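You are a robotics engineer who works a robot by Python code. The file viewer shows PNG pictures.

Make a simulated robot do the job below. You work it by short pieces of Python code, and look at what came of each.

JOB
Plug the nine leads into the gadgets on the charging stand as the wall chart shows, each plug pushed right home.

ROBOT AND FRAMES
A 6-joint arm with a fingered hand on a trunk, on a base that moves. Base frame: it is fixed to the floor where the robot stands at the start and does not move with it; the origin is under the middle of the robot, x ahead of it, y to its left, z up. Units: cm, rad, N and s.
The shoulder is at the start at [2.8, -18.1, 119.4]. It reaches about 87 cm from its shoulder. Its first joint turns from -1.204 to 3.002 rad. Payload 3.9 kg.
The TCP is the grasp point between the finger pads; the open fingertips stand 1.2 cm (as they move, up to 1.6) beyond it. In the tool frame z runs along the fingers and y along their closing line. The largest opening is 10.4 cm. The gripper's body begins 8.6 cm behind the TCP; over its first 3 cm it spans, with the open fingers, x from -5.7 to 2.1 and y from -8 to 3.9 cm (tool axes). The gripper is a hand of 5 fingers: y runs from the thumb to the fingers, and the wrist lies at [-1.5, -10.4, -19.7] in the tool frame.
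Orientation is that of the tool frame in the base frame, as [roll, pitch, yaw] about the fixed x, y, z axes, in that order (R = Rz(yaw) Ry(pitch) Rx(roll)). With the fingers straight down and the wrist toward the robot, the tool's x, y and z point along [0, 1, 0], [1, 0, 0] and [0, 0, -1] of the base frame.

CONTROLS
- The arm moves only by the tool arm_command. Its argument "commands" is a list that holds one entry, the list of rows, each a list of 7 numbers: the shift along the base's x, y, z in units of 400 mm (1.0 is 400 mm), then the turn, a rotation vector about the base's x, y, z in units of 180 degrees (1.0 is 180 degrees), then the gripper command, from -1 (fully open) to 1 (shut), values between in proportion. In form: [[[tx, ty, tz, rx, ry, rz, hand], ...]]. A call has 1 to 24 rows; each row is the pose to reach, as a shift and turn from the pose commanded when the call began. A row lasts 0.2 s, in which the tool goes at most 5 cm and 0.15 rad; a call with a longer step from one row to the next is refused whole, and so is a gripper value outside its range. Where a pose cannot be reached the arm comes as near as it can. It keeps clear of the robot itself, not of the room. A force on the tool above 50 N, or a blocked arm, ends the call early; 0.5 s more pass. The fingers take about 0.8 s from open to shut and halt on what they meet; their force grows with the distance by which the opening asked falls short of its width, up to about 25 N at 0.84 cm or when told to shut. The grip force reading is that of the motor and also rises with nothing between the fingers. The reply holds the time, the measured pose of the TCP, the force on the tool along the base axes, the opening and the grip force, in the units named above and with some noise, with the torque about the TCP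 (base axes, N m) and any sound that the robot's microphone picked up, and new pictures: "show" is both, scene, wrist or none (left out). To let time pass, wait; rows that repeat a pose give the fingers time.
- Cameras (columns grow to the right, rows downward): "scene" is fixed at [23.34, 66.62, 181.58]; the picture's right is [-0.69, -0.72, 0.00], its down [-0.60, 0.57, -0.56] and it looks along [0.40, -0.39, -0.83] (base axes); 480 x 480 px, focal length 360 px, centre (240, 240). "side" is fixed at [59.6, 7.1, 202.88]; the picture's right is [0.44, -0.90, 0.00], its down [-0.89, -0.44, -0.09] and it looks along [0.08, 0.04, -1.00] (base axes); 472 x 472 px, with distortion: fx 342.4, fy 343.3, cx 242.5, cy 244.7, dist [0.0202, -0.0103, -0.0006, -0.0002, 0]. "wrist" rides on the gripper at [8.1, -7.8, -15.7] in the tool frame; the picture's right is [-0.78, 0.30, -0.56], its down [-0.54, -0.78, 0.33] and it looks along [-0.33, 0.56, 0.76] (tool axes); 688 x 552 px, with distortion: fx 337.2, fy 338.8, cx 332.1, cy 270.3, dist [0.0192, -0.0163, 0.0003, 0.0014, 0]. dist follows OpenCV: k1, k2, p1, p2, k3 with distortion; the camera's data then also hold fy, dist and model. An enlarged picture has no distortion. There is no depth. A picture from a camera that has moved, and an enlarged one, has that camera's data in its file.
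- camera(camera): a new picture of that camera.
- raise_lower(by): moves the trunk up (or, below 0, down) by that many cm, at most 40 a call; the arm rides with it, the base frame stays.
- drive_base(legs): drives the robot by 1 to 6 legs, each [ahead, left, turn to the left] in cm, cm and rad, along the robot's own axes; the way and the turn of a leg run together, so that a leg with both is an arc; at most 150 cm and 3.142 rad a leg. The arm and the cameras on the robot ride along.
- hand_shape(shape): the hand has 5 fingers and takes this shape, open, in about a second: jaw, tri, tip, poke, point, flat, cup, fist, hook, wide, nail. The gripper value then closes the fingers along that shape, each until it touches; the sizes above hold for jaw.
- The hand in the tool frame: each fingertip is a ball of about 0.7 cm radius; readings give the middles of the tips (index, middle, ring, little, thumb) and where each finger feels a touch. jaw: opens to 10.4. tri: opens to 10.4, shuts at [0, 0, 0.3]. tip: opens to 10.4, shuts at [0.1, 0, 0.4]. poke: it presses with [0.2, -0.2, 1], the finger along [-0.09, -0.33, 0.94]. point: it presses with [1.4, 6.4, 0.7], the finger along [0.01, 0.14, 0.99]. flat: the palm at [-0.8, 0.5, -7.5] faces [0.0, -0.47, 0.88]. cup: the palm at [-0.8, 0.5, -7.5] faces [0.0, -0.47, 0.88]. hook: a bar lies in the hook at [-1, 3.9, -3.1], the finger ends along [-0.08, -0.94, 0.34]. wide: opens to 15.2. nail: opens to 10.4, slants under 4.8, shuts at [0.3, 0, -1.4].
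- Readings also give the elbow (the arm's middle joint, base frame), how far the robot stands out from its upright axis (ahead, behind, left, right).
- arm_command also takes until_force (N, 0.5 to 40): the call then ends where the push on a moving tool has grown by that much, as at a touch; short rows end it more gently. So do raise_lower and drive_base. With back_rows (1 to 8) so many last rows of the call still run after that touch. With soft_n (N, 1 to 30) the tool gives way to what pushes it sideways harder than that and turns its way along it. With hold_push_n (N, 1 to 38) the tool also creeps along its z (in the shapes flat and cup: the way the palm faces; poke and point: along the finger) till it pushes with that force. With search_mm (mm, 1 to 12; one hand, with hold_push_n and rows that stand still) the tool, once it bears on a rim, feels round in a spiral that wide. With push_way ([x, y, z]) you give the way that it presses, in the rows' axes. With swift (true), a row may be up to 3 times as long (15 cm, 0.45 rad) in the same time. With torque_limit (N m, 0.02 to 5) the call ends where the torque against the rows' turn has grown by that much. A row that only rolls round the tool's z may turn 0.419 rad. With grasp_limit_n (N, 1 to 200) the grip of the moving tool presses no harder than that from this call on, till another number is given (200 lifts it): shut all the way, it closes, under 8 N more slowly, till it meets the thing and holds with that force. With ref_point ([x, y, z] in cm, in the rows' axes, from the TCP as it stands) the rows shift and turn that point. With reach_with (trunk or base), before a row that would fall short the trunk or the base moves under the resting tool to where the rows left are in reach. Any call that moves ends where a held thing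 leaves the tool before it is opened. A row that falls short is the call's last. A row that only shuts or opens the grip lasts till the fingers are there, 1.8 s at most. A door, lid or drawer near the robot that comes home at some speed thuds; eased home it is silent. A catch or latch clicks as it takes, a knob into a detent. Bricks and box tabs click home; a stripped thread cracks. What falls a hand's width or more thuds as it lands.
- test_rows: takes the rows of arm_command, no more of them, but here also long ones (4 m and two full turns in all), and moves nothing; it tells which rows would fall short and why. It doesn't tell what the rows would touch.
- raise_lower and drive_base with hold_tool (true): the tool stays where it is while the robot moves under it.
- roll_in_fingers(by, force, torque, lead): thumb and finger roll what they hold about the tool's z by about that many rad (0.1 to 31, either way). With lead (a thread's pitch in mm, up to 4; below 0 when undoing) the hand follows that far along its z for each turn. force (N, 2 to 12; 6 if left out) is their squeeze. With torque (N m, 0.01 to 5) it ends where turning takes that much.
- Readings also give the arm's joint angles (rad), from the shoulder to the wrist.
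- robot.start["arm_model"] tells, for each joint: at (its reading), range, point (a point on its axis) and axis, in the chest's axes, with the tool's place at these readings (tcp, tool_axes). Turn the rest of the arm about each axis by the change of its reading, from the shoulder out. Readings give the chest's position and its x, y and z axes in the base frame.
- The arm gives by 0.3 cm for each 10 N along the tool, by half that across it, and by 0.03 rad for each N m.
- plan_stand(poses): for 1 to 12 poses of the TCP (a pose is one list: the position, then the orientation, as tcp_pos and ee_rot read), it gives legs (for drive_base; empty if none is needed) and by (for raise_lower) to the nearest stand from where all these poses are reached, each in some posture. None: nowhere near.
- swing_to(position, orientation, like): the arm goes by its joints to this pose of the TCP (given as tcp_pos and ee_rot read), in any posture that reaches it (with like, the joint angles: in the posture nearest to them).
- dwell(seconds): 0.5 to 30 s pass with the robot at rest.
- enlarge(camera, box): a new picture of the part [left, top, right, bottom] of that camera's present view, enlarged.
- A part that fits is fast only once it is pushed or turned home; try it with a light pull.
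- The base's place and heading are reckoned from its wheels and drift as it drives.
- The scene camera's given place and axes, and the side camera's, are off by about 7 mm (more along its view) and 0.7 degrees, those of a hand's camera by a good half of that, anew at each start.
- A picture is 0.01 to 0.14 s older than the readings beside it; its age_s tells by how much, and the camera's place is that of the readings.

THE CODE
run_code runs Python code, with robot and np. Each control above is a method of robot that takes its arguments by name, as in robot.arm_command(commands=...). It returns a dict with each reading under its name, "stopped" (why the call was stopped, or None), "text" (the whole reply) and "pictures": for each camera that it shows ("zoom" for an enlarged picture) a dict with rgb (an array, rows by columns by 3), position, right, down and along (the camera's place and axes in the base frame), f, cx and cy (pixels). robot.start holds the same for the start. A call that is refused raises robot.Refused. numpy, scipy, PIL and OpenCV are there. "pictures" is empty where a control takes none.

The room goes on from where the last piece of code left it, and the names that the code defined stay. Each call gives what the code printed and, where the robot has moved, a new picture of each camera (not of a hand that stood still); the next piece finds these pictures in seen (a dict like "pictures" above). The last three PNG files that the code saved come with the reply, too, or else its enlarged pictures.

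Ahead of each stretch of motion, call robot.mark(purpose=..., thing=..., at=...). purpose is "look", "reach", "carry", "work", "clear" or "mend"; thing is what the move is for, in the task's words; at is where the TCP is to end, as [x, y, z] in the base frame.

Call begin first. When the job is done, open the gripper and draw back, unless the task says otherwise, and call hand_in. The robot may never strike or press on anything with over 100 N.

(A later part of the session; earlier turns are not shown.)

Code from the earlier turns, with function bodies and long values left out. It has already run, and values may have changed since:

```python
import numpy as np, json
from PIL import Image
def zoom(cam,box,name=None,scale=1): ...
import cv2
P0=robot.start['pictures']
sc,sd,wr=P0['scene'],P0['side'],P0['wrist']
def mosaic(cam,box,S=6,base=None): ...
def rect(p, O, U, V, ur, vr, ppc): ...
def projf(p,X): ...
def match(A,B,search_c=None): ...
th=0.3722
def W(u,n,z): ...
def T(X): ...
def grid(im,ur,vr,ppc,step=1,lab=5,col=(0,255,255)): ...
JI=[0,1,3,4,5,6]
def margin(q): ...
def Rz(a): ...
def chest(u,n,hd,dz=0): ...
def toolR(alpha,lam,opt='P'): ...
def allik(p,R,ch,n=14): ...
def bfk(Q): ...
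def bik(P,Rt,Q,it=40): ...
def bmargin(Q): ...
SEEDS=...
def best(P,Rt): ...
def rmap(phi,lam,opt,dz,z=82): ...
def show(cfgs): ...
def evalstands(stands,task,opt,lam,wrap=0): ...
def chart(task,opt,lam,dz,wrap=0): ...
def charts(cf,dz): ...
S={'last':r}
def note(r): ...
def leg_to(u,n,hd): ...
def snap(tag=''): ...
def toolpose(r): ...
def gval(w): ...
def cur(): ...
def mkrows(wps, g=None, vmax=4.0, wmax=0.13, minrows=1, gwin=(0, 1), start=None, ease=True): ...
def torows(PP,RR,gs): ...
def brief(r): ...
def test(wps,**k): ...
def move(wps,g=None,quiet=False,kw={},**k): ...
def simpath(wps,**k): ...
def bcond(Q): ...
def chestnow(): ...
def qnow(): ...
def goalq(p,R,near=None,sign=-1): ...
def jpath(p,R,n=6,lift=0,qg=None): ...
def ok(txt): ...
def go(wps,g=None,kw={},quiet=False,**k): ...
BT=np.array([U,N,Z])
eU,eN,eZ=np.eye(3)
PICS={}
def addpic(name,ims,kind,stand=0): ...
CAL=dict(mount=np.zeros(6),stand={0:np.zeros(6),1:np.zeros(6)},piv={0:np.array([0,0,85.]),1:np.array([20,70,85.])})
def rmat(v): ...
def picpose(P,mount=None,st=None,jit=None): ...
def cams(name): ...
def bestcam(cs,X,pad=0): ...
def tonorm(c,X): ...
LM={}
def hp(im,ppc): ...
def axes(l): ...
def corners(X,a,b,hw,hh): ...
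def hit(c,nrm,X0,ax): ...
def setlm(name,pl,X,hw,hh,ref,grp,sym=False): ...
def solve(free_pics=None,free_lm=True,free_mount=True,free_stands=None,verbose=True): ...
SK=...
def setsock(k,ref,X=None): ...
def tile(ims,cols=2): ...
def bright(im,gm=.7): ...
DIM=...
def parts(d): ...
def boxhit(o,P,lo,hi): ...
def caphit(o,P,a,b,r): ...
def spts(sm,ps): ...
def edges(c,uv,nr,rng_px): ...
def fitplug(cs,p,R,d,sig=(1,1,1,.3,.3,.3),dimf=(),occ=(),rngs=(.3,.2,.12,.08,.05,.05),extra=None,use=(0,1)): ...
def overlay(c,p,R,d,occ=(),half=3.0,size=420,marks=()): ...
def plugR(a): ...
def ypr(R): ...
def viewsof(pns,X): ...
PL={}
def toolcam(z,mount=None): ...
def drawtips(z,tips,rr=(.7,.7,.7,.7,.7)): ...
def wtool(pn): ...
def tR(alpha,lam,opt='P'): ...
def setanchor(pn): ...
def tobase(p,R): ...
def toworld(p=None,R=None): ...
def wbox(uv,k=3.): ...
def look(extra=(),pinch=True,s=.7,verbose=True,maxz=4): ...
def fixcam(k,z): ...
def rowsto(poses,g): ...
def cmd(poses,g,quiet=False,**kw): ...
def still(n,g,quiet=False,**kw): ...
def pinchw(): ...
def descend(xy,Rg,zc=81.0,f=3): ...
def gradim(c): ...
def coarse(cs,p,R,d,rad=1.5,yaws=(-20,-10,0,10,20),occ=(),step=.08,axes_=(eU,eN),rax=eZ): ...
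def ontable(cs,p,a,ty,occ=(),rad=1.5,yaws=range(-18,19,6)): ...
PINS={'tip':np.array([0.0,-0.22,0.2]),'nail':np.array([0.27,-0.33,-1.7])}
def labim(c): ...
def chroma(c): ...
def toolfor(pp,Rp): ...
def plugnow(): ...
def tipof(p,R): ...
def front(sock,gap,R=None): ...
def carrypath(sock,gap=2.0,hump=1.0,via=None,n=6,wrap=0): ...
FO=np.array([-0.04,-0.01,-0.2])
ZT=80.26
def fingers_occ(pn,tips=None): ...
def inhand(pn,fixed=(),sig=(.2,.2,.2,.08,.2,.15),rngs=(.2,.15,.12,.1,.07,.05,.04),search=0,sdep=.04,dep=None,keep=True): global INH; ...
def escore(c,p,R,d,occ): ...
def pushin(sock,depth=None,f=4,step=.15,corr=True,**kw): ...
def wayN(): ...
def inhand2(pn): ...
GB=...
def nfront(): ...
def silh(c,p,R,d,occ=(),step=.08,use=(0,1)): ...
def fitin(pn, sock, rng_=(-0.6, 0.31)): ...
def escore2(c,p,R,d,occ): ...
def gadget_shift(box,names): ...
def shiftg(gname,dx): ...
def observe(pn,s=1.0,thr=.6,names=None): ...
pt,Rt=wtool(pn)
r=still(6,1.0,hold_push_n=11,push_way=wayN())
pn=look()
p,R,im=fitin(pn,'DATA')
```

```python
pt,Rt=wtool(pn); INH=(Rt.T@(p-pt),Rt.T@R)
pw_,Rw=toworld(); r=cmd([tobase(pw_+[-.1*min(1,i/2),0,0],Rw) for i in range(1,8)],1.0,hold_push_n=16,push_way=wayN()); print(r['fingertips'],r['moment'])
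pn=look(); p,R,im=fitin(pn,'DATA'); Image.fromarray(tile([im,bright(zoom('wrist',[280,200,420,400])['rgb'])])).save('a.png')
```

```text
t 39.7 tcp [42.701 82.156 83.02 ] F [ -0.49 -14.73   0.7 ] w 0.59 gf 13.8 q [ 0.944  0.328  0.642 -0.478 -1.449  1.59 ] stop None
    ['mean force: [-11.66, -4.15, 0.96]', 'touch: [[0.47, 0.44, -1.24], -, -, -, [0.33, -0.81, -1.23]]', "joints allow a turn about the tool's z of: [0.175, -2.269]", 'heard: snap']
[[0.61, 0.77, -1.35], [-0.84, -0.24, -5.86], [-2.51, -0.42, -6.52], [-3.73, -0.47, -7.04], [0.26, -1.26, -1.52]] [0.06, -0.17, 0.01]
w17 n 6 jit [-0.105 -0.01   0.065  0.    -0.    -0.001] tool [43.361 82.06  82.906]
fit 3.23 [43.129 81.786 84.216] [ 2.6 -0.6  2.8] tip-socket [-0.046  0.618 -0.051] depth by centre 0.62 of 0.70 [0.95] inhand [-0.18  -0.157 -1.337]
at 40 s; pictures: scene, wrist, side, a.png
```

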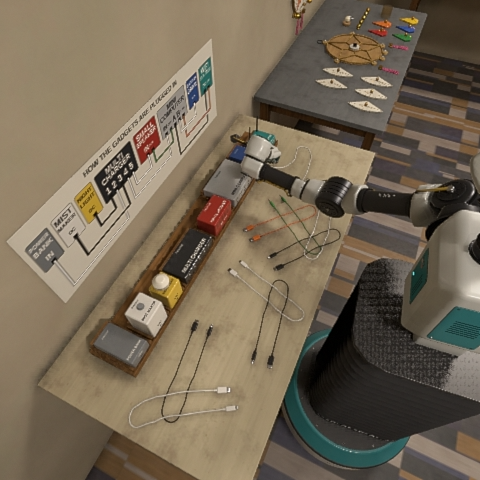

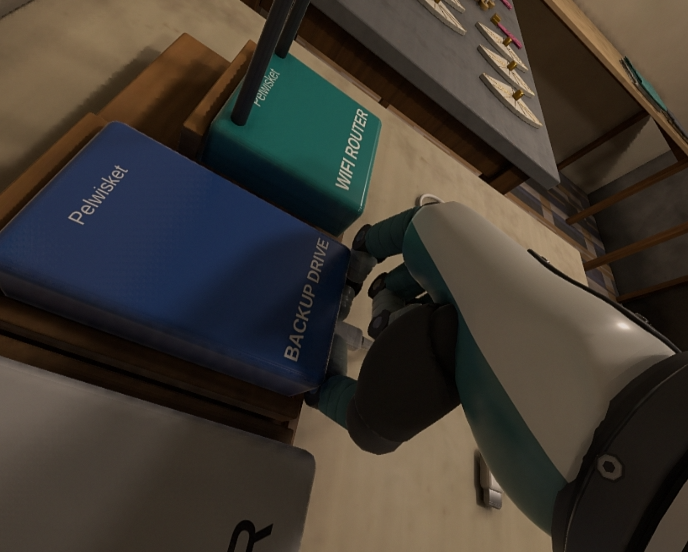

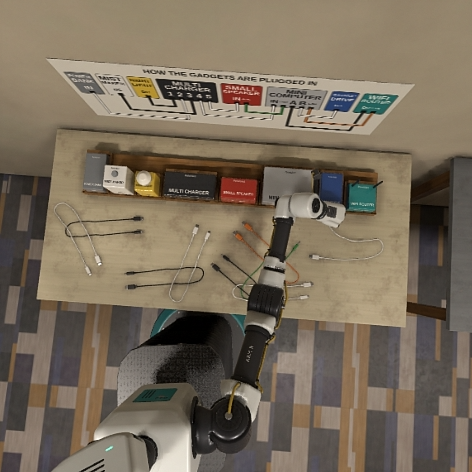

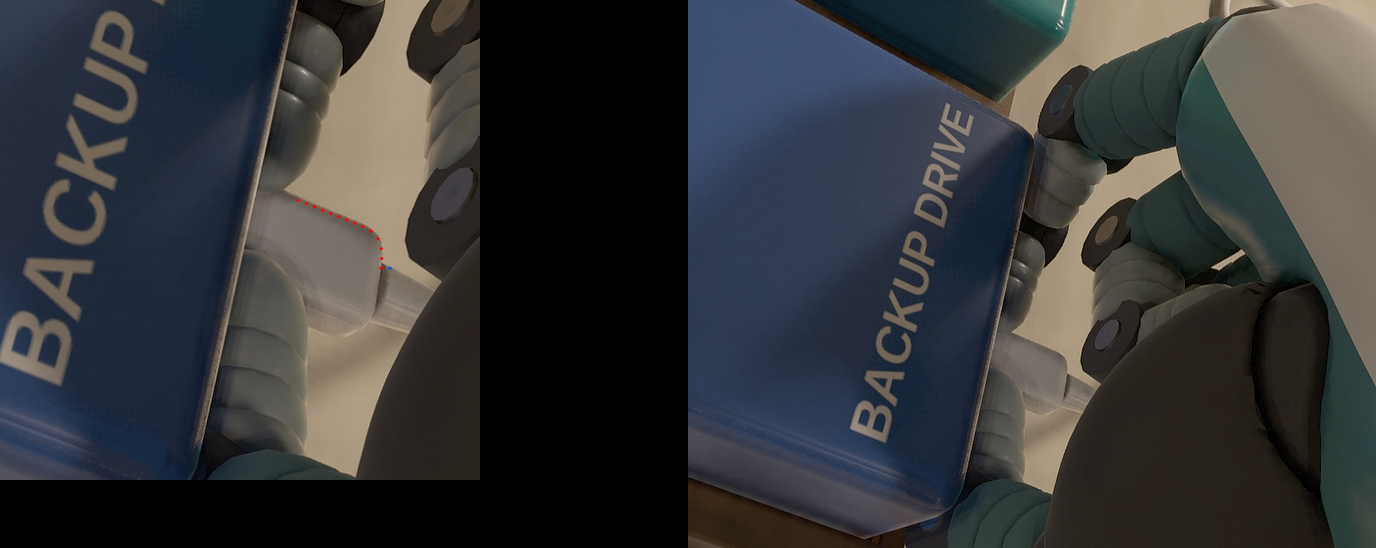

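```python
pt,Rt=wtool(pn); INH=(Rt.T@(p-pt),Rt.T@R)
r=still(5,1.0,hold_push_n=3,push_way=[-x for x in wayN()]); print(r['fingertips'])
pn=look(); p,R,im=fitin(pn,'DATA',(-.3,.46)); Image.fromarray(im).save('a.png')
```

```text
t 40.8 tcp [42.567 81.565 82.91 ] F [ 1.721  5.233 -1.2  ] w 0.56 gf 13.9 q [ 0.878  0.337  0.77  -0.452 -1.499  1.569] stop None
    ['mean force: [-1.63, -1.86, -0.53]', 'touch: [[0.79, 0.47, -1.06], -, -, -, [0.48, -0.72, -1.2]]', "joints allow a turn about the tool's z of: [0.175, -2.443]"]
[[0.66, 0.84, -1.35], [-0.84, -0.24, -5.86], [-2.51, -0.42, -6.52], [-3.73, -0.47, -7.04], [0.63, -1.41, -1.49]]
w18 n 6 jit [ 0.111  0.293  0.035  0.002  0.001 -0.006] tool [43.314 81.689 82.857]
fit 3.22 [43.023 81.789 84.199] [ 0.1 -0.4  2.6] tip-socket [-0.067  0.623 -0.062] depth by centre 0.62 of 0.70 [0.96] inhand [ 0.201 -0.248 -1.34 ]
at 41 s; pictures: scene, wrist, side, a.png
```

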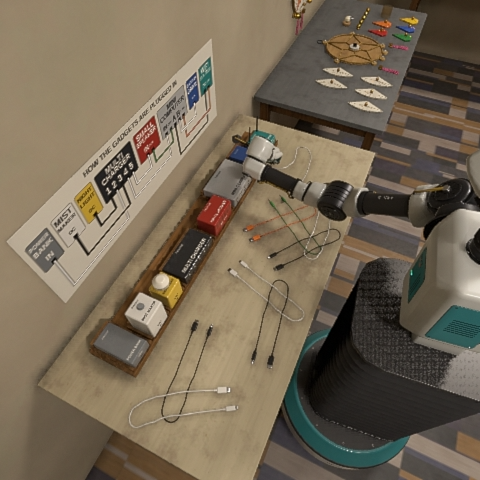

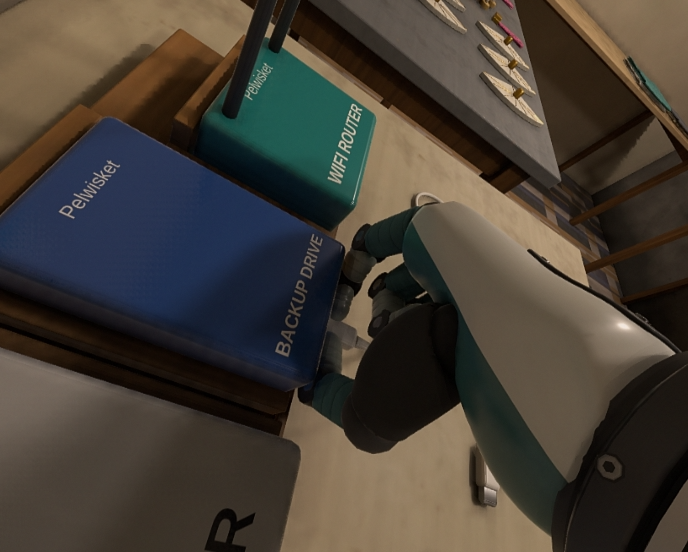

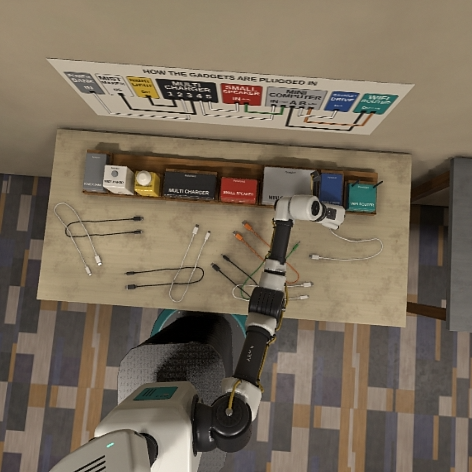

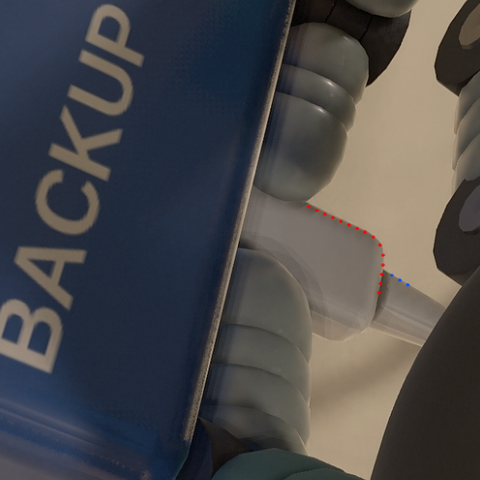

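```python
def fixzoom(k,X,half=40):
    c0=fixcam(k,P0['side' if k=='sd' else 'scene']); uv=projf(c0,X)[0]; n_=472 if k=='sd' else 480
    l,t=np.clip(np.round(uv-half),0,n_-2*half).astype(int); return fixcam(k,zoom('side' if k=='sd' else 'scene',[int(l),int(t),int(l+2*half),int(t+2*half)]))
def topview(ur=(-58,75),vr=(90,42),ppc=9,name='a.png'):
    c0=fixcam('sd',P0['side']); uv=projf(c0,np.array([[u,v,ZT] for u in ur for v in vr])); b=[max(0,int(uv[:,0].min())),int(uv[:,1].min()),min(472,int(uv[:,0].max())+1),int(uv[:,1].max())+1]
    k=ppc/2.8; m=fixcam('sd',mosaic('side',b,S=min(6,max(2,k))))
    im=grid(rect(m,[0,0,ZT+.45],eU,eN,ur,vr,ppc),ur,vr,ppc)
    if name: Image.fromarray(im).save(name)
    return m,im
DIM['A'].update(L=2.56,w=1.61,h=.8,r=.27,ml=.97,mw=1.19,mh=.45)
cs=[fixzoom('sd',[41,66.5,80.7])]
p,R,d,inf=ontable(cs,[41,66.5],96,'A',rad=2.0); print(p,ypr(R),inf['inl']); PL['W4A']=(p,R,d)
m,im=topview((0,74),(88,44),12,None)
Image.fromarray(tile([im,overlay(cs[0],p,R,d)])).save('a.png')
for lam in (8,15,25):
    Rg=tR(ypr(R)[0],lam)
    for z in (81,85):
        q=goalq(*tobase(np.array([p[0],p[1],z]),Rg)); print(lam,z,None if q is None else (q[JI],bcond(q)))
```

```text
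[40.126 66.278 80.674] [88.6  2.3 -0.2] [0.55]
8 81 None
8 85 None
15 81 None
15 85 None
25 81 (array([-0.394,  1.439,  1.666,  1.853, -0.425,  0.034]), array([-0.075]))
25 85 None
at 41 s; pictures: a.png
```

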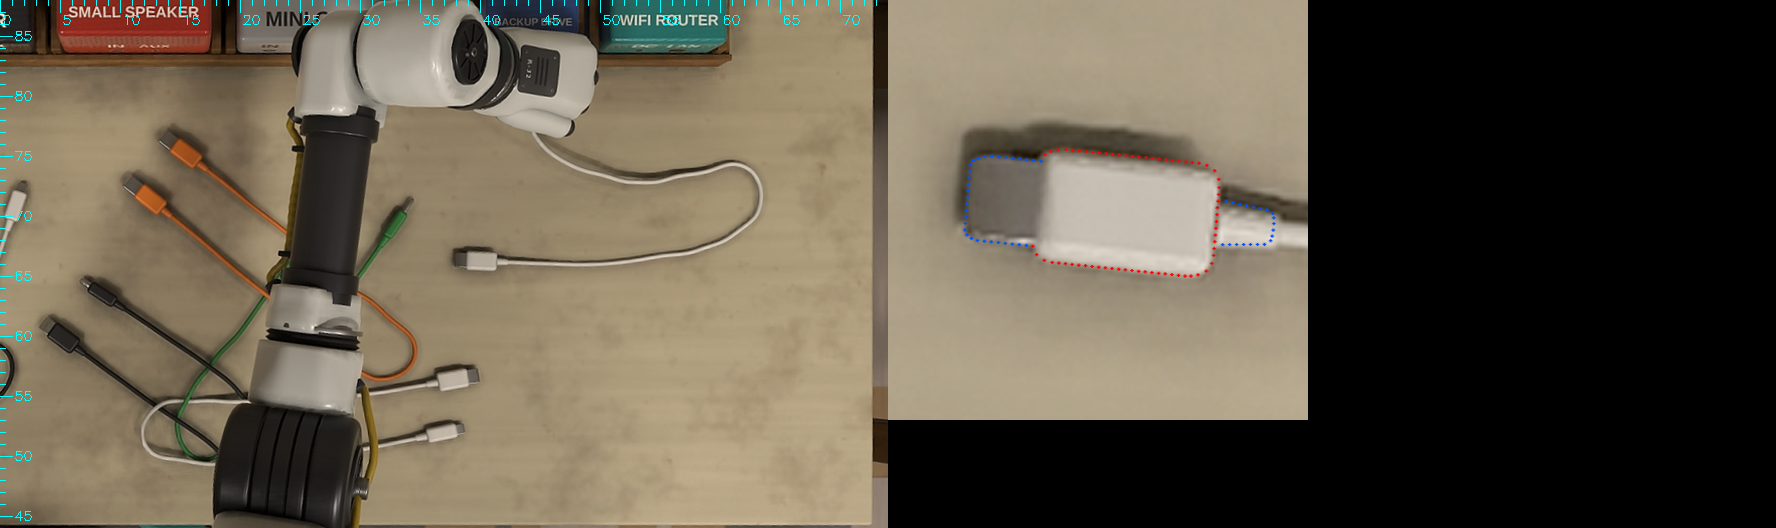

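```python
def posescore(stands,p,R):
    # p,R in table frame; best score in the working arm branch
    chs=[chest(*s) for s in stands]; C=np.array([c[0] for c in chs]); RC=np.array([c[1] for c in chs])
    pb=BT.T@p; Rb=BT.T@R; Pl=np.einsum('nji,nj->ni',RC,pb-C); Rl=RC.transpose(0,2,1)@Rb; sc_=np.full(len(stands),-1.)
    for seed in SEEDS[[0,1,2]]:
        Q,e=bik(Pl,Rl,np.tile(seed,(len(stands),1)),30)
        s=np.minimum(np.minimum(bmargin(Q),-bcond(Q)*1.3),(Q[:,3]-.45)*.7); s=np.where((e<3e-3)&(Q[:,5]<0)&(Q[:,1]<1.6),s,-1); sc_=np.maximum(sc_,s)
    return sc_
def pickscore(st,u,n,a,opt='P',lam=10): return np.minimum(*[posescore(st,np.array([u,n,z]),tR(a,lam,opt)) for z in (80.5,84.5)])
def insscore(st,s,opt='P',lam=10): return np.minimum(*[posescore(st,np.array([LM['s_'+s]['X'][0],n,z]),tR(0,lam,opt)) for n,z in ((82.2,84.3),(78,86))])
def showst(items,ubs,hds,nb=19,dz=0):
    st=[(ub,nb,np.radians(h),dz) for h in hds for ub in ubs]; cols=[]
    for nm,f in items:
        m=f(st).reshape(len(hds),len(ubs)); cols.append([nm.ljust(len(ubs))]+[''.join('.' if v<0 else str(min(9,int(v*20))) for v in r_) for r_ in m])
    print('ub',ubs[0],'..',ubs[-1],'nb',nb,'dz',dz)
    for i,h in enumerate([None]+list(hds)): print(('   ' if h is None else '%3d'%h),' '.join(c[i] for c in cols))
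pk=lambda nm,u,n,a,opt='P',lam=10:(nm,lambda st:pickscore(st,u,n,a,opt,lam))
ins=lambda s,opt='P',lam=10:('>'+s,lambda st:insscore(st,s,opt,lam))
items=[pk('W4A',40.1,66.3,89),ins('PBB'),pk('O2',12.5,71.3,52),ins('RLAN'),pk('O1',15.5,75.2,52),ins('PLAN'),pk('B3D',8.5,63.5,57),ins('RDC'),pk('B3A',5.3,60,52),ins('PA')]
for dz in (0,-7): showst(items,np.arange(-20,21,4),(-10,-5,0,5,10,15,20,25,30),19.5,dz)
```

```text
ub -20 .. 20 nb 19.5 dz 0
    W4A         >PBB        O2          >RLAN       O1          >PLAN       B3D         >RDC        B3A         >PA        
-10 46789999863 ..022310... 741........ ........022 8641....... ...123310.. 51......... .......0123 1.......... .012320....
 -5 46677788885 .13455320.. 9641....... .......1345 98631...... ..23454310. 840........ ......13445 3.......... 13445420...
  0 44445566777 2456665320. 99630...... ......24566 998631..... .2456665310 662........ .....135666 51......... 356665420..
  5 31....24566 46665544320 898630..... .....146655 9998631.... 24665544431 5551....... ....0357655 340........ 5765544421.
 10 ........245 66544333332 6788520.... ....0466544 78988530... 46654333333 3444....... ....3575443 232........ 75443333321
 15 ..........3 66432222222 3577752.... ....2566432 567888530.. 56543222222 .3342...... ...15665322 1120....... 65332222222
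 20 ........... 45421100001 .1466741... ....3445421 .256777531. 44542100000 ..2341..... ...33454311 .012....... 44321000011
 25 ........... ..2310..... ...466641.. ...0....231 ...46667531 ..0221..... ..0133..... ..0....2310 ..011...... .2310......
 30 ........... ....10..... ....4556410 ..........1 ....3555653 .....2..... ...0132.... .........00 ...02...... ....0......
ub -20 .. 20 nb 19.5 dz -7
    W4A         >PBB        O2          >RLAN       O1          >PLAN       B3D         >RDC        B3A         >PA        
-10 56778875432 .1344310... 641........ .......1344 8631....... ..134421... 40......... ......12443 0.......... 0244310....
 -5 55556666533 145554310.. 6630....... ......24555 87631...... .24555431.. 33......... .....135554 3.......... 35554320...
  0 33211245543 4654333310. 55530...... .....146543 766630..... 2465433331. 332........ ....1455443 21......... 554433320..
  5 ........344 65332222220 54452...... ....0464332 7655530.... 46433222221 3230....... ....3554322 12......... 5432222220.
 10 .........12 53211000011 443342..... ....3553211 56545520... 65321100001 0123....... ...25542110 .01........ 42210000111
 15 ........... 4310......0 .332341.... ...1454310. 045434520.. 54210...... ..121...... ...455310.. ..0........ 3200......0
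 20 ........... 231........ ..222241... ...211231.. ..24333420. 1231....... ...020..... ..2112310.. ...0....... 320........
 25 ........... ...1....... ...111231.. .........1. ....3223420 ....1...... ....02..... ........0.. ....0...... ..0........
 30 ........... ........... ....100231. ........... .....211233 ........... .....11.... ........... ........... ...........
at 41 s; pictures: none, as the robot has not moved
```

```python
def release(w=2.2):
    return still(1,gval(w),quiet=True)
def drive(u,n,hd,**kw):
    leg=leg_to(u,n,hd); old=S['stand']; r=note(robot.drive_base(legs=[leg],**kw)); x,y,h=r['robot x, y, heading']
    print('base',T([x,y,0])[:2],'hd %.1f'%np.degrees(h-th),r['stopped'],leg)
    new=max(CAL['stand'])+1; CAL['piv'][new]=T(r['tcp_pos']); o=CAL['stand'][old]; Ro=rmat(o[3:])
    CAL['stand'][new]=np.r_[Ro@(CAL['piv'][new]-CAL['piv'][old])+CAL['piv'][old]+o[:3]-CAL['piv'][new],o[3:]]
    CAL.setdefault('stprior',{})[new]=CAL['stand'][new].copy(); S['stand']=new; S['newstand']=True; return r
robot.mark(purpose='clear',thing='small white plug in BACKUP DRIVE DATA',at=list(W(35,72,88)))
release()
pw_,Rw=toworld()
wps=[tobase(pw_+[0,-.8,2.2],Rw),tobase(np.array([40,76.5,87.2]),tR(25,8)),tobase(np.array([33,71,88.]),tR(75,10))]
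Q=simpath(wps); print(bcond(Q).max())
r=go(wps)
robot.mark(purpose='reach',thing='big plug of the white lead for MINI COMPUTER B',at=list(W(40,66.3,81)))
r=drive(-1.5,19.5,0)
r=note(robot.hand_shape(shape='tip')); S['g']=-1.; PIN=PINS['tip']
Image.fromarray(tile([zoom('side',[305,180,365,240])['rgb'],zoom('scene',[235,140,295,200])['rgb']])).save('a.png')
```

```text
rows 12 err 0.0001 margin 0.39 min|j6| 1.21 maxstep 0.24 end [ 0.051  0.943  1.991  0.664 -1.214  0.797]
-0.18382451059609997
t 46.1 tcp [32.401 70.622 87.99 ] F [-0.109 -0.279 -0.2  ] w 2.2 gf 0.0 q [ 0.038  0.953  2.011  0.66  -1.218  0.82 ] stop None
    ["joints allow a turn about the tool's z of: [1.047, -1.92]"]
base [-1.447 19.448] hd 0.3 None [0.6055975611064527, -1.888611229033161, -0.11880000000000002]
at 49 s; pictures: scene, wrist, side, a.png
```

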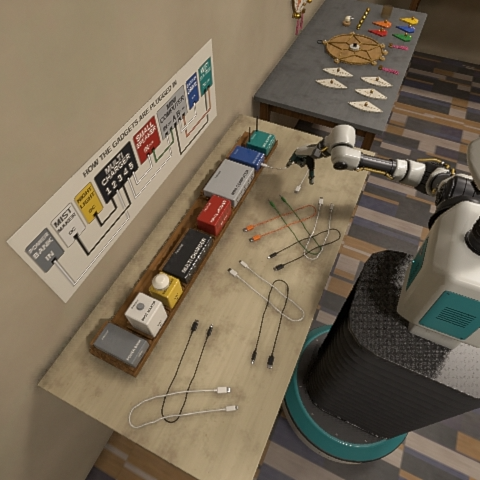

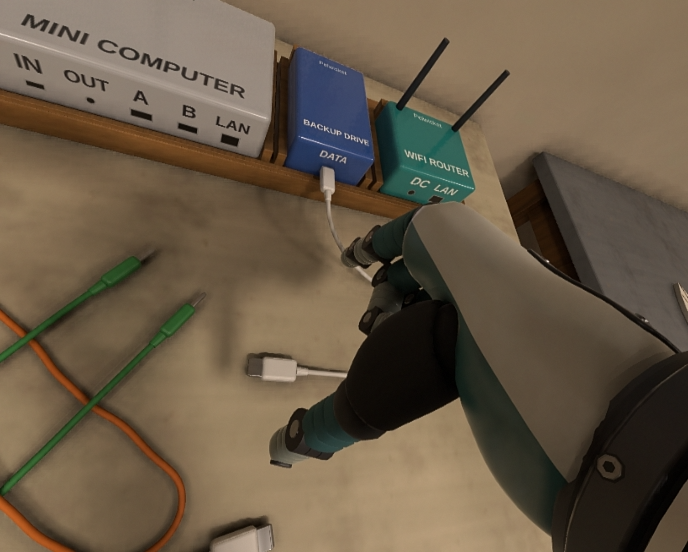

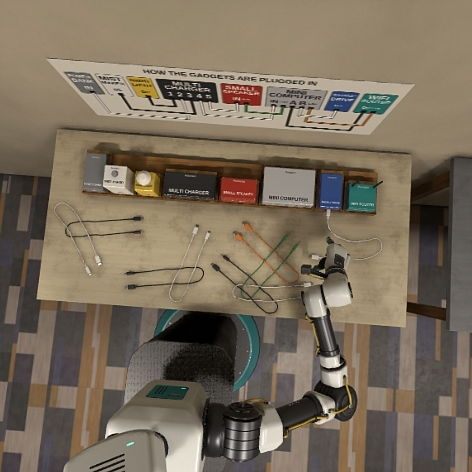

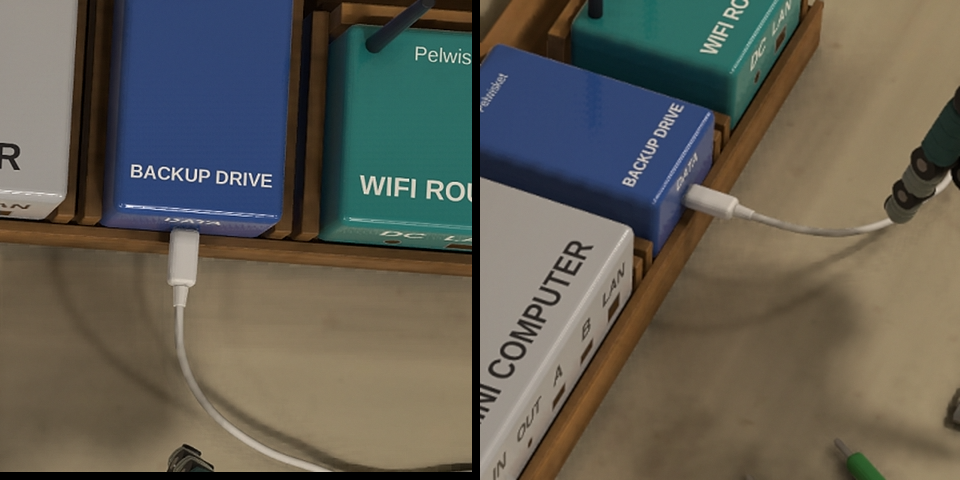

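```python
X0LM={k:l['X']-l.get('sh',0) for k,l in LM.items()}
def updg(gs,verbose=True):
    for gname in gs:
        lo,hi,zt=GB[gname]; names=[k for k in LM if LM[k]['grp']=='t'+gname]; c0=cams('sd')[0]
        z=fixzoom('sd',[(lo+hi)/2,88,zt]); addpic('tmp',[zoom_raw(z)],'fix'); PICS['tmp']['jit']=PICS['sd']['jit'].copy()
        observe('tmp',.6,thr=.75,names=names); c=cams('tmp')[0]; ob=PICS['tmp']['obs']; del PICS['tmp']
        if not ob: print(gname,'not seen'); continue
        A=np.array([hit(c0,PICS['sd']['obs'][k][0],LM[k]['X'],2) for k in ob]); B=np.array([hit(c,ob[k][0],LM[k]['X'],2) for k in ob])
        a,b=A-A.mean(0),B-B.mean(0); ang=(a[:,0]*b[:,1]-a[:,1]*b[:,0]).sum()/((a[:,:2]**2).sum()+6)
        for k,l in LM.items():
            if l['grp'][1:]==gname:
                l['X']=Rz(ang)@(X0LM[k]-A.mean(0))+B.mean(0); l['sh']=l['X']-X0LM[k]
        if verbose: print(gname,'shift',(B-A).mean(0)[:2],'turn %.2f deg'%np.degrees(ang),len(ob))
def zoom_raw(z):
    q=dict(z); q.update({k:sd[k] for k in ('position','right','down','along')}); return q
_look=look
def look(extra=(),**k):
    if S.get('newstand'):
        pn=_look(extra,s=1.6,**k); solve([pn],False,False,[S['stand']],False); observe(pn,.3); solve([pn],False,False,[S['stand']],False); setanchor(pn); S['newstand']=False
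        print('stand',CAL['stand'][S['stand']],len(PICS[pn]['obs']),'jit',PICS[pn]['jit']); return pn
    return _look(extra,**k)
def seat(sock,pn=None,fixed=('sd','sc')):
    d=DIM[SK[sock]]; X=LM['s_'+sock]['X']; p=X-eN*(d['L']/2+.05); cs=[fixzoom(k,p) for k in fixed]+(viewsof([pn],p) if pn else [])
    p,R=coarse(cs,p,plugR(0),d,.5,(0,),step=.05)
    p,R,d,inf=fitplug(cs,p,R,d,sig=(.3,.1,.1,.03,.05,.05),rngs=(.15,.1,.08,.05,.05),use=(0,2))
    print(sock,'gap %.2f'%(X[1]-p[1]-d['L']/2),'off',(p-X)[[0,2]],ypr(R),inf['inl']); return [overlay(c,p,R,d,size=330) for c in cs]
updg(['DR','PC','RO'])
pn=look(extra=[PL['W4A'][0],[43,81.5,84.2]])
ims=seat('DATA',pn)
p,R,d=PL['W4A']; cs=viewsof([pn],p)+[fixzoom('sc',p)]
p,R,d,inf=ontable(cs,p,ypr(R)[0],'A',rad=.6,yaws=(-4,0,4))
p,R,d,inf=fitplug(cs,p,R,d,sig=(.3,.3,.02,.02,.02,.1),dimf=('L','w','h','ml','mw','mh'),rngs=(.1,.08,.05,.04)); print(p,ypr(R),inf['inl'],{a:round(float(b),2) for a,b in d.items()}); PL['W4A']=(p,R,d)
Image.fromarray(tile(ims+[overlay(c,p,R,d,size=330) for c in cs],3)).save('a.png')
```

```text
DR shift [-0.089 -0.109] turn -0.00 deg 3
PC shift [-0.009  0.009] turn -0.01 deg 4
RO shift [-0.011  0.005] turn -0.09 deg 3
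w19 n 24 jit [-0.06   0.121  0.009  0.    -0.     0.002] tool [40.485 66.841 88.005]
stand [ 0.411  0.037  0.02   0.    -0.    -0.006] 24 jit [-0.     0.001  0.012 -0.    -0.     0.   ]
DATA gap 0.00 off [-0.05   0.048] [-0.6 -0.5 -0.4] [0.75, 0.6, 0.62]
[40.01  66.244 80.685] [87.   4.  -1.3] [0.87, 0.63] {'L': 2.58, 'w': 1.58, 'h': 0.87, 'r': 0.27, 'ml': 0.93, 'mw': 1.14, 'mh': 0.41, 'rnd': 0.0, 'ch': 0.08}
at 49 s; pictures: a.png
```

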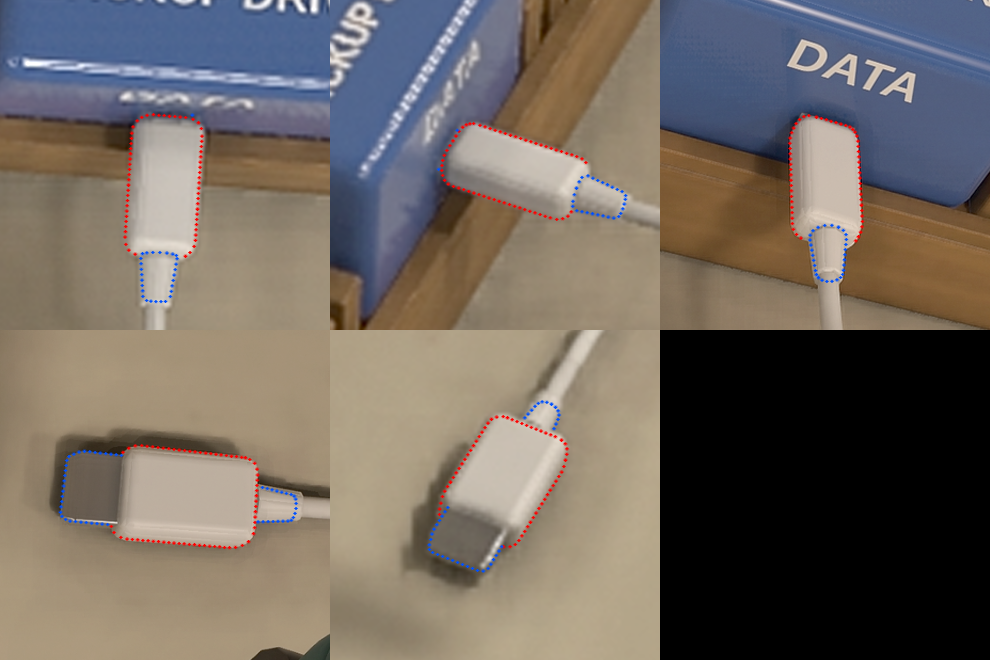

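```python
DIM['A'].update(L=2.57,w=1.6,h=.85,r=.27,ml=.96,mw=1.17,mh=.44)
def grab(p,R,ty,lam=22,opt='P',back=.45,gl=5,push=3.5,extra_w=.9,via=(),a=None):
    global INH
    S['ty']=ty; a=ypr(R)[0] if a is None else a; Rg=tR(a,lam,opt); x=p-R[:,0]*back
    hov=tobase(np.array([x[0],x[1],83.0])-Rg@PIN,Rg); wps=list(via)+[hov]
    Q=simpath(wps); assert bcond(Q).max()<-.03
    go(wps,gval(DIM[ty]['w']+extra_w),minrows=5,gwin=(0,.8),quiet=True)
    r=descend(x,Rg,zc=81.0)
    r=still(4,1.0,grasp_limit_n=gl,hold_push_n=push,push_way=[0,0,-1]); print(r['fingertips'])
    pt,Rt=toworld(); INH=(Rt.T@(p-pt),Rt.T@R); INH[0][1]=np.mean(np.array(r['fingertips'])[[0,4],1])+FO[1]
    return r
p,R,d=PL['W4A']
r=grab(p,R,'A')
pn=look(); p,R,ims=inhand(pn,('sc',),sdep=.2,search=.4)
Image.fromarray(tile(ims,2)).save('a.png')
```

```text
rows 4 err 0.0001 margin 0.52 min|j6| 0.87 maxstep 0.23 end [-0.017  1.061  1.763  1.264 -0.873  0.275]
t 52.2 tcp [40.117 66.215 81.38 ] F [-0.7   -0.693 -0.4  ] w 2.56 gf 0.1 q [-0.014  1.007  1.751  1.222 -0.883  0.248] stop stopped in row 8: the force on the tool changed by as much as was asked; the commanded pose now lies on the row's line, as far along as the tool got
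    ["joints allow a turn about the tool's z of: [1.571, -1.571]", "stopped in row 8: the force on the tool changed by as much as was asked; the commanded pose now lies on the row's line, as far along as the tool got"]
pinch at [40.308 66.3   81.222]
t 54.3 tcp [40.061 66.183 81.34 ] F [-0.239 -0.336  3.7  ] w 1.25 gf 5.4 q [-0.012  1.004  1.751  1.22  -0.885  0.246] stop None
    ['mean force: [-0.16, -0.57, 3.49]', 'touch: [[0.09, 0.63, 0.4], -, -, -, [-0.21, -1.06, 0.62]]', "joints allow a turn about the tool's z of: [1.571, -1.571]"]
[[0.13, 1.2, 0.44], [-0.79, -0.3, -5.74], [-2.53, -0.6, -6.25], [-3.73, -0.71, -6.91], [-0.01, -1.49, 0.28]]
w20 n 21 jit [-0.068 -0.092  0.066  0.    -0.    -0.002] tool [40.437 66.099 81.241]
plug [39.966 66.083 80.602] [90.2  6.6 -3. ] tip [37.736 66.076 80.861] inl [0.77, 0.48] sd [0.008 0.015 0.033] [2.8 1.  0.5] inhand [ 0.198 -0.04   0.767]
at 54 s; pictures: scene, wrist, side, a.png
```

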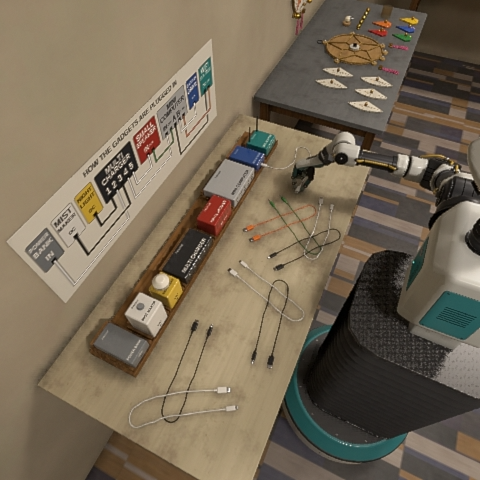

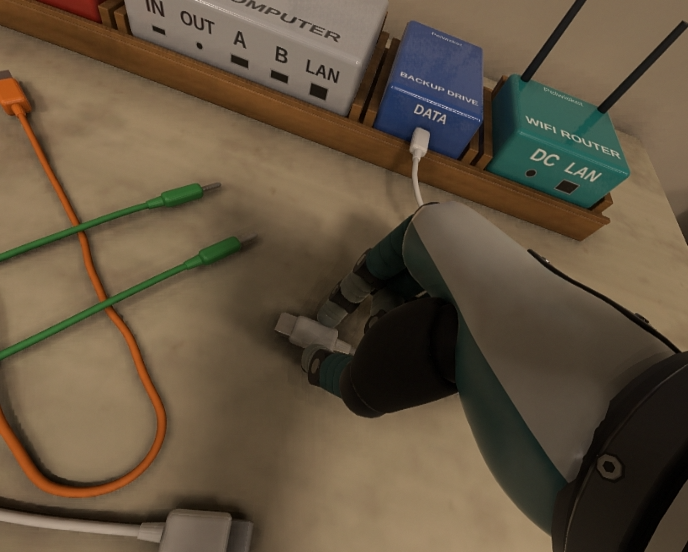

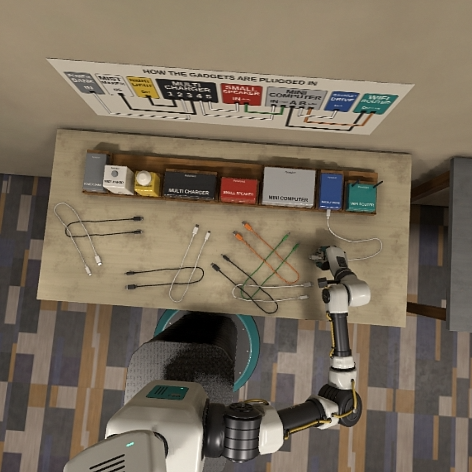

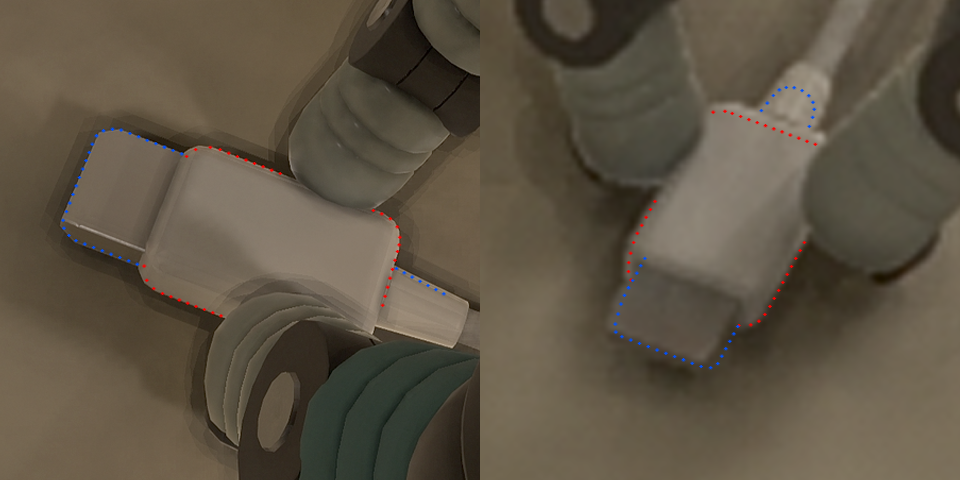

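```python
pt,Rt=wtool(pn); c=S['cs'][0]; occ=fingers_occ(pn)
p1,R1,d1,inf=fitplug([c],np.r_[p[:2],ZT+.43],plugR(88),DIM['A'],sig=(.3,.3,.03,.02,.01,.1),occ=occ,dimf=('L','w','h','ml','mw','mh','ch'),rngs=(.15,.1,.08,.05,.04)); print(p1,ypr(R1),inf['inl'],{a:round(float(b),2) for a,b in d1.items()})
INH=(Rt.T@(p1-pt),Rt.T@R1); print(INH[0]); im0=overlay(c,p1,R1,d1,occ,size=480,half=2.6)
robot.mark(purpose='carry',thing='big white plug to MINI COMPUTER B',at=list(W(31.2,78.5,84.8)))
pw_,Rw=toworld(); r=cmd([tobase(pw_+[0,0,dz],Rw) for dz in (.6,1.4,2.2,3.0)],1.0); print(r['fingertips'])
pn=look(); p,R,ims=inhand(pn,('sc',),sdep=.1)
Image.fromarray(tile([im0]+ims,3)).save('a.png')
```

```text
[39.93  66.048 80.69 ] [87.7  0.  -0. ] [0.94] {'L': 2.57, 'w': 1.6, 'h': 0.85, 'r': 0.27, 'ml': 0.92, 'mw': 1.21, 'mh': 0.44, 'rnd': 0.0, 'ch': 0.09}
[ 0.263 -0.076  0.699]
t 55.5 tcp [40.137 65.992 83.9  ] F [-0.223 -0.02  -0.6  ] w 1.24 gf 5.1 q [-0.051  1.112  1.81   1.269 -0.846  0.323] stop None
    ['touch: [[0.13, 0.73, 0.4], -, -, -, [0.05, -0.91, 0.31]]', "joints allow a turn about the tool's z of: [1.396, -1.571]"]
[[0.13, 1.2, 0.44], [-0.8, -0.19, -5.7], [-2.54, -0.67, -6.27], [-3.67, -0.65, -6.87], [0.05, -1.44, 0.32]]
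w21 n 26 jit [-0.154 -0.07  -0.065 -0.     0.    -0.004] tool [40.422 65.995 84.008]
plug [39.943 65.941 83.41 ] [87.5  2.8 -0.3] tip [37.703 66.038 83.519] inl [0.67, 0.36] sd [0.008 0.016 0.033] [3.5 1.6 0.7] inhand [ 0.22  -0.078  0.731]
at 55 s; pictures: scene, wrist, side, a.png
```

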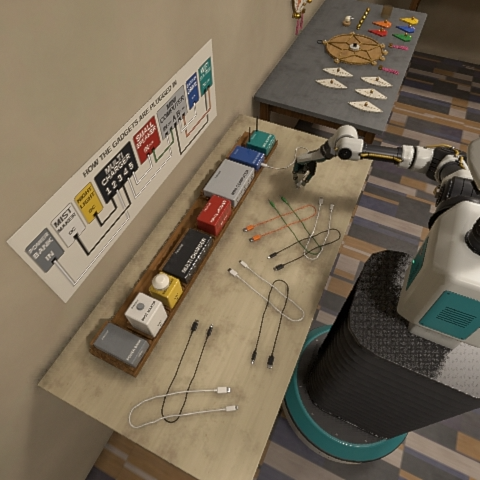

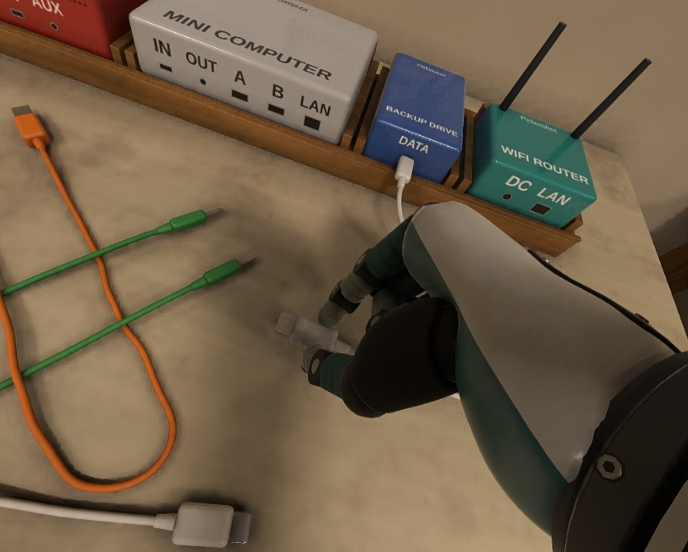

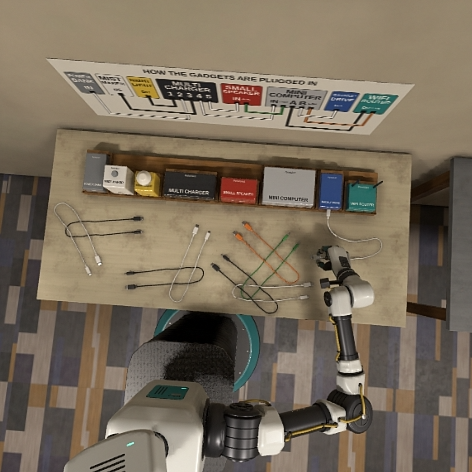

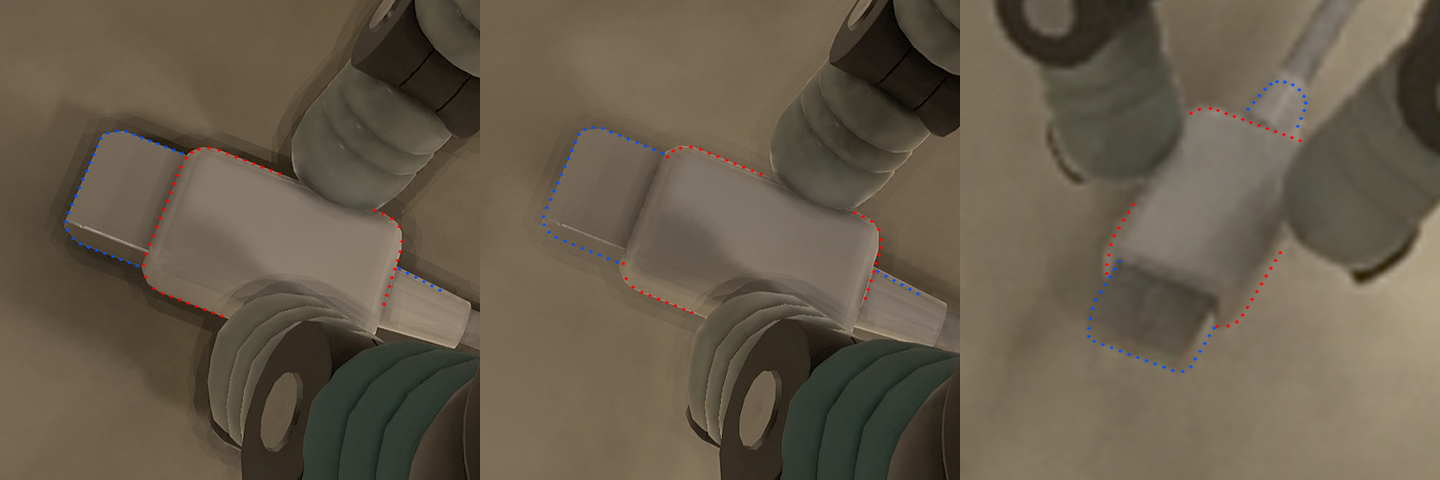

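```python
DIM['A'].update(ml=.94,mw=1.2,ch=.09)
p,R,ims=inhand(pn,dep=.66,sdep=.02)
wps=carrypath('PBB',gap=.8,hump=1.2); Q=simpath(wps); print(bcond(Q).max())
r=go(wps,1.0); print(r['fingertips'])
pn=look(); p,R,ims=inhand(pn,dep=.66,sdep=.02); print('err',tipof(p,R)-LM['s_PBB']['X'],list(PICS[pn]['obs']))
ims.append(overlay(fixzoom('sd',p),p,R,DIM['A'],size=480)); ims.append(overlay(fixzoom('sc',p),p,R,DIM['A'],size=480))
Image.fromarray(tile(ims,3)).save('a.png')
```

```text
plug [39.903 65.91  83.497] [86.2 -1.2  0.4] tip [37.683 66.056 83.45 ] inl [0.74] sd [0.015 0.013 0.022] [4.1 2.8 1.3] inhand [ 0.288 -0.111  0.665]
rows 12 err 0.0001 margin 0.40 min|j6| 0.86 maxstep 0.22 end [ 0.591 -0.005  1.339 -0.656 -1.474  1.62 ]
-0.19945928548287714
t 59.1 tcp [31.434 79.502 84.82 ] F [0.202 0.243 0.2  ] w 1.26 gf 4.8 q [ 0.592 -0.009  1.358 -0.656 -1.494  1.607] stop None
    ['touch: [[0.01, 0.71, 0.48], -, -, -, [0.0, -0.84, 0.56]]', "joints allow a turn about the tool's z of: [1.571, -4.363]"]
[[0.13, 1.2, 0.44], [-0.8, -0.19, -5.7], [-2.54, -0.67, -6.27], [-3.67, -0.65, -6.87], [0.05, -1.44, 0.32]]
w22 n 9 jit [-0.03   0.002  0.027 -0.     0.001 -0.001] tool [31.79  79.615 84.79 ]
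plug [31.659 80.114 84.281] [2.4 5.1 4.1] tip [31.568 82.328 84.478] inl [0.82] sd [0.008 0.013 0.021] [2.7 2.  1. ] inhand [ 0.266 -0.127  0.662]
err [ 0.085 -0.725  0.227] ['tPC1', 'tPC2', 'tPC3', 'tDR0', 'tDR1', 'tDR2', 'tRO0', 'tRO1', 'tRO2']
at 59 s; pictures: scene, wrist, side, a.png
```

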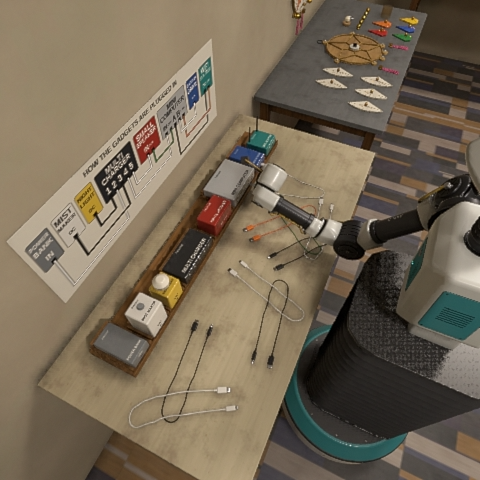

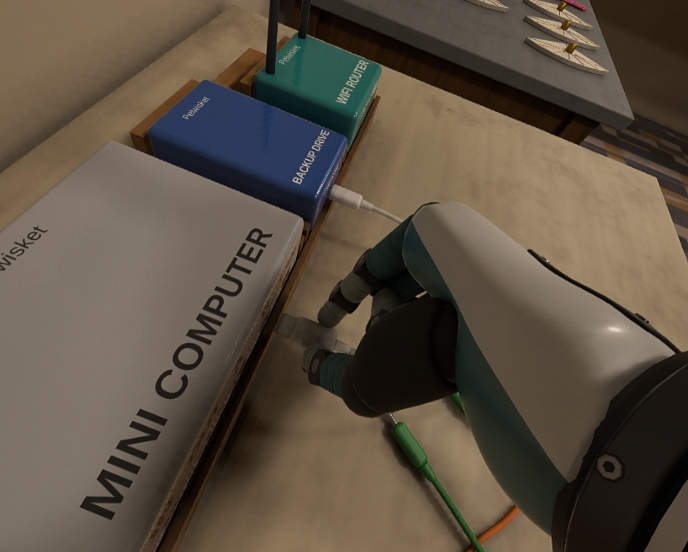

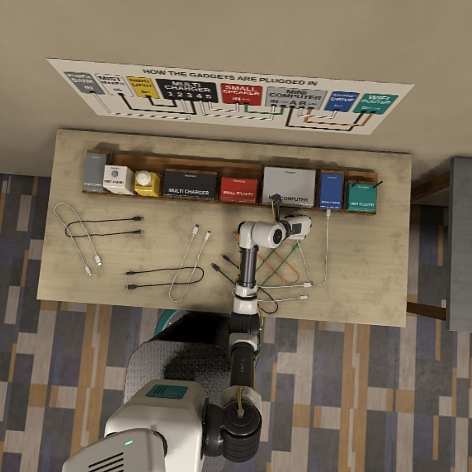

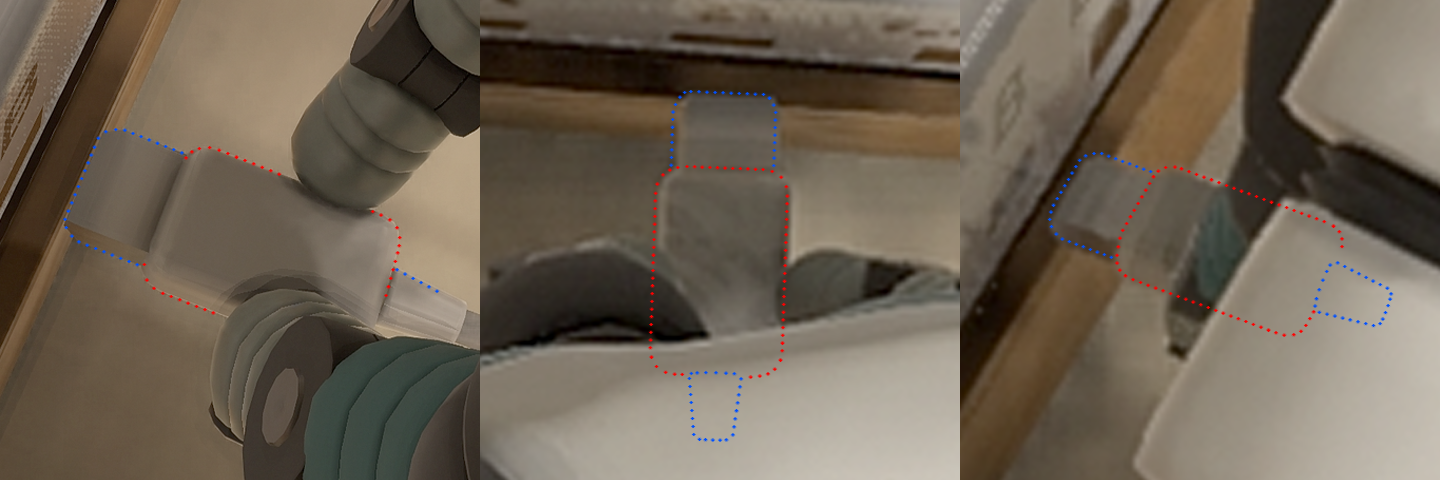

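```python
def edgeim(c): 
    l=labim(c); return np.sqrt((cv2.Sobel(l,cv2.CV_32F,1,0)**2+cv2.Sobel(l,cv2.CV_32F,0,1)**2).sum(2))/8
def diffim(a,b):
    A,B=[np.clip(edgeim(PICS[k]['ims'][PICS[k]['pinch']])/3,0,1)**.8*255 for k in (a,b)]
    return np.dstack([A,B,B]).astype(np.uint8)[130:430,100:560]
_silh1=silh
def silh(c,p,R,d,occ=(),step=.08,use=(0,1)):
    out=_silh1(c,p,R,d,() if 'xmin' in c else occ,step,use)
    if 'xmin' in c: out=out[spts(out,parts(d))[:,0]>c['xmin']]
    return out
pt,Rt=wtool(pn); c=cams(pn)[PICS[pn]['pinch']]; occ=fingers_occ(pn); a=fixzoom('sd',p); b=fixzoom('sc',p); a['xmin']=.6; b['xmin']=.9
for cs in ([c,a,b],[a,b]):
    p1,R1,d,inf=fitplug(cs,p,R,DIM['A'],sig=(.2,.2,.2,.08,.15,.1),occ=occ,rngs=(.15,.1,.07,.05,.05)); print(p1,ypr(R1),tipof(p1,R1)-LM['s_PBB']['X'],inf['inl'],Rt.T@(p1-pt))
print(ypr(Rt@wtool('w20')[1].T@plugR(87.7)))
Image.fromarray(tile([cv2.resize(diffim('w20',pn),None,fx=1.5,fy=1.5),overlay(a,p1,R1,d,size=450),overlay(b,p1,R1,d,size=450)],3)[:,:1840]).save('a.png')
```

```text
[31.701 80.124 84.179] [1.5 3.2 2. ] [ 0.161 -0.709  0.054] [0.89, 0.67, 0.66] [ 0.235 -0.086  0.76 ]
[31.681 80.115 84.263] [0.3 1.2 2.3] [ 0.185 -0.713  0.06 ] [0.72, 0.71] [ 0.26  -0.105  0.679]
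[ 1.2  0.9 -0.2]
at 59 s; pictures: a.png
```

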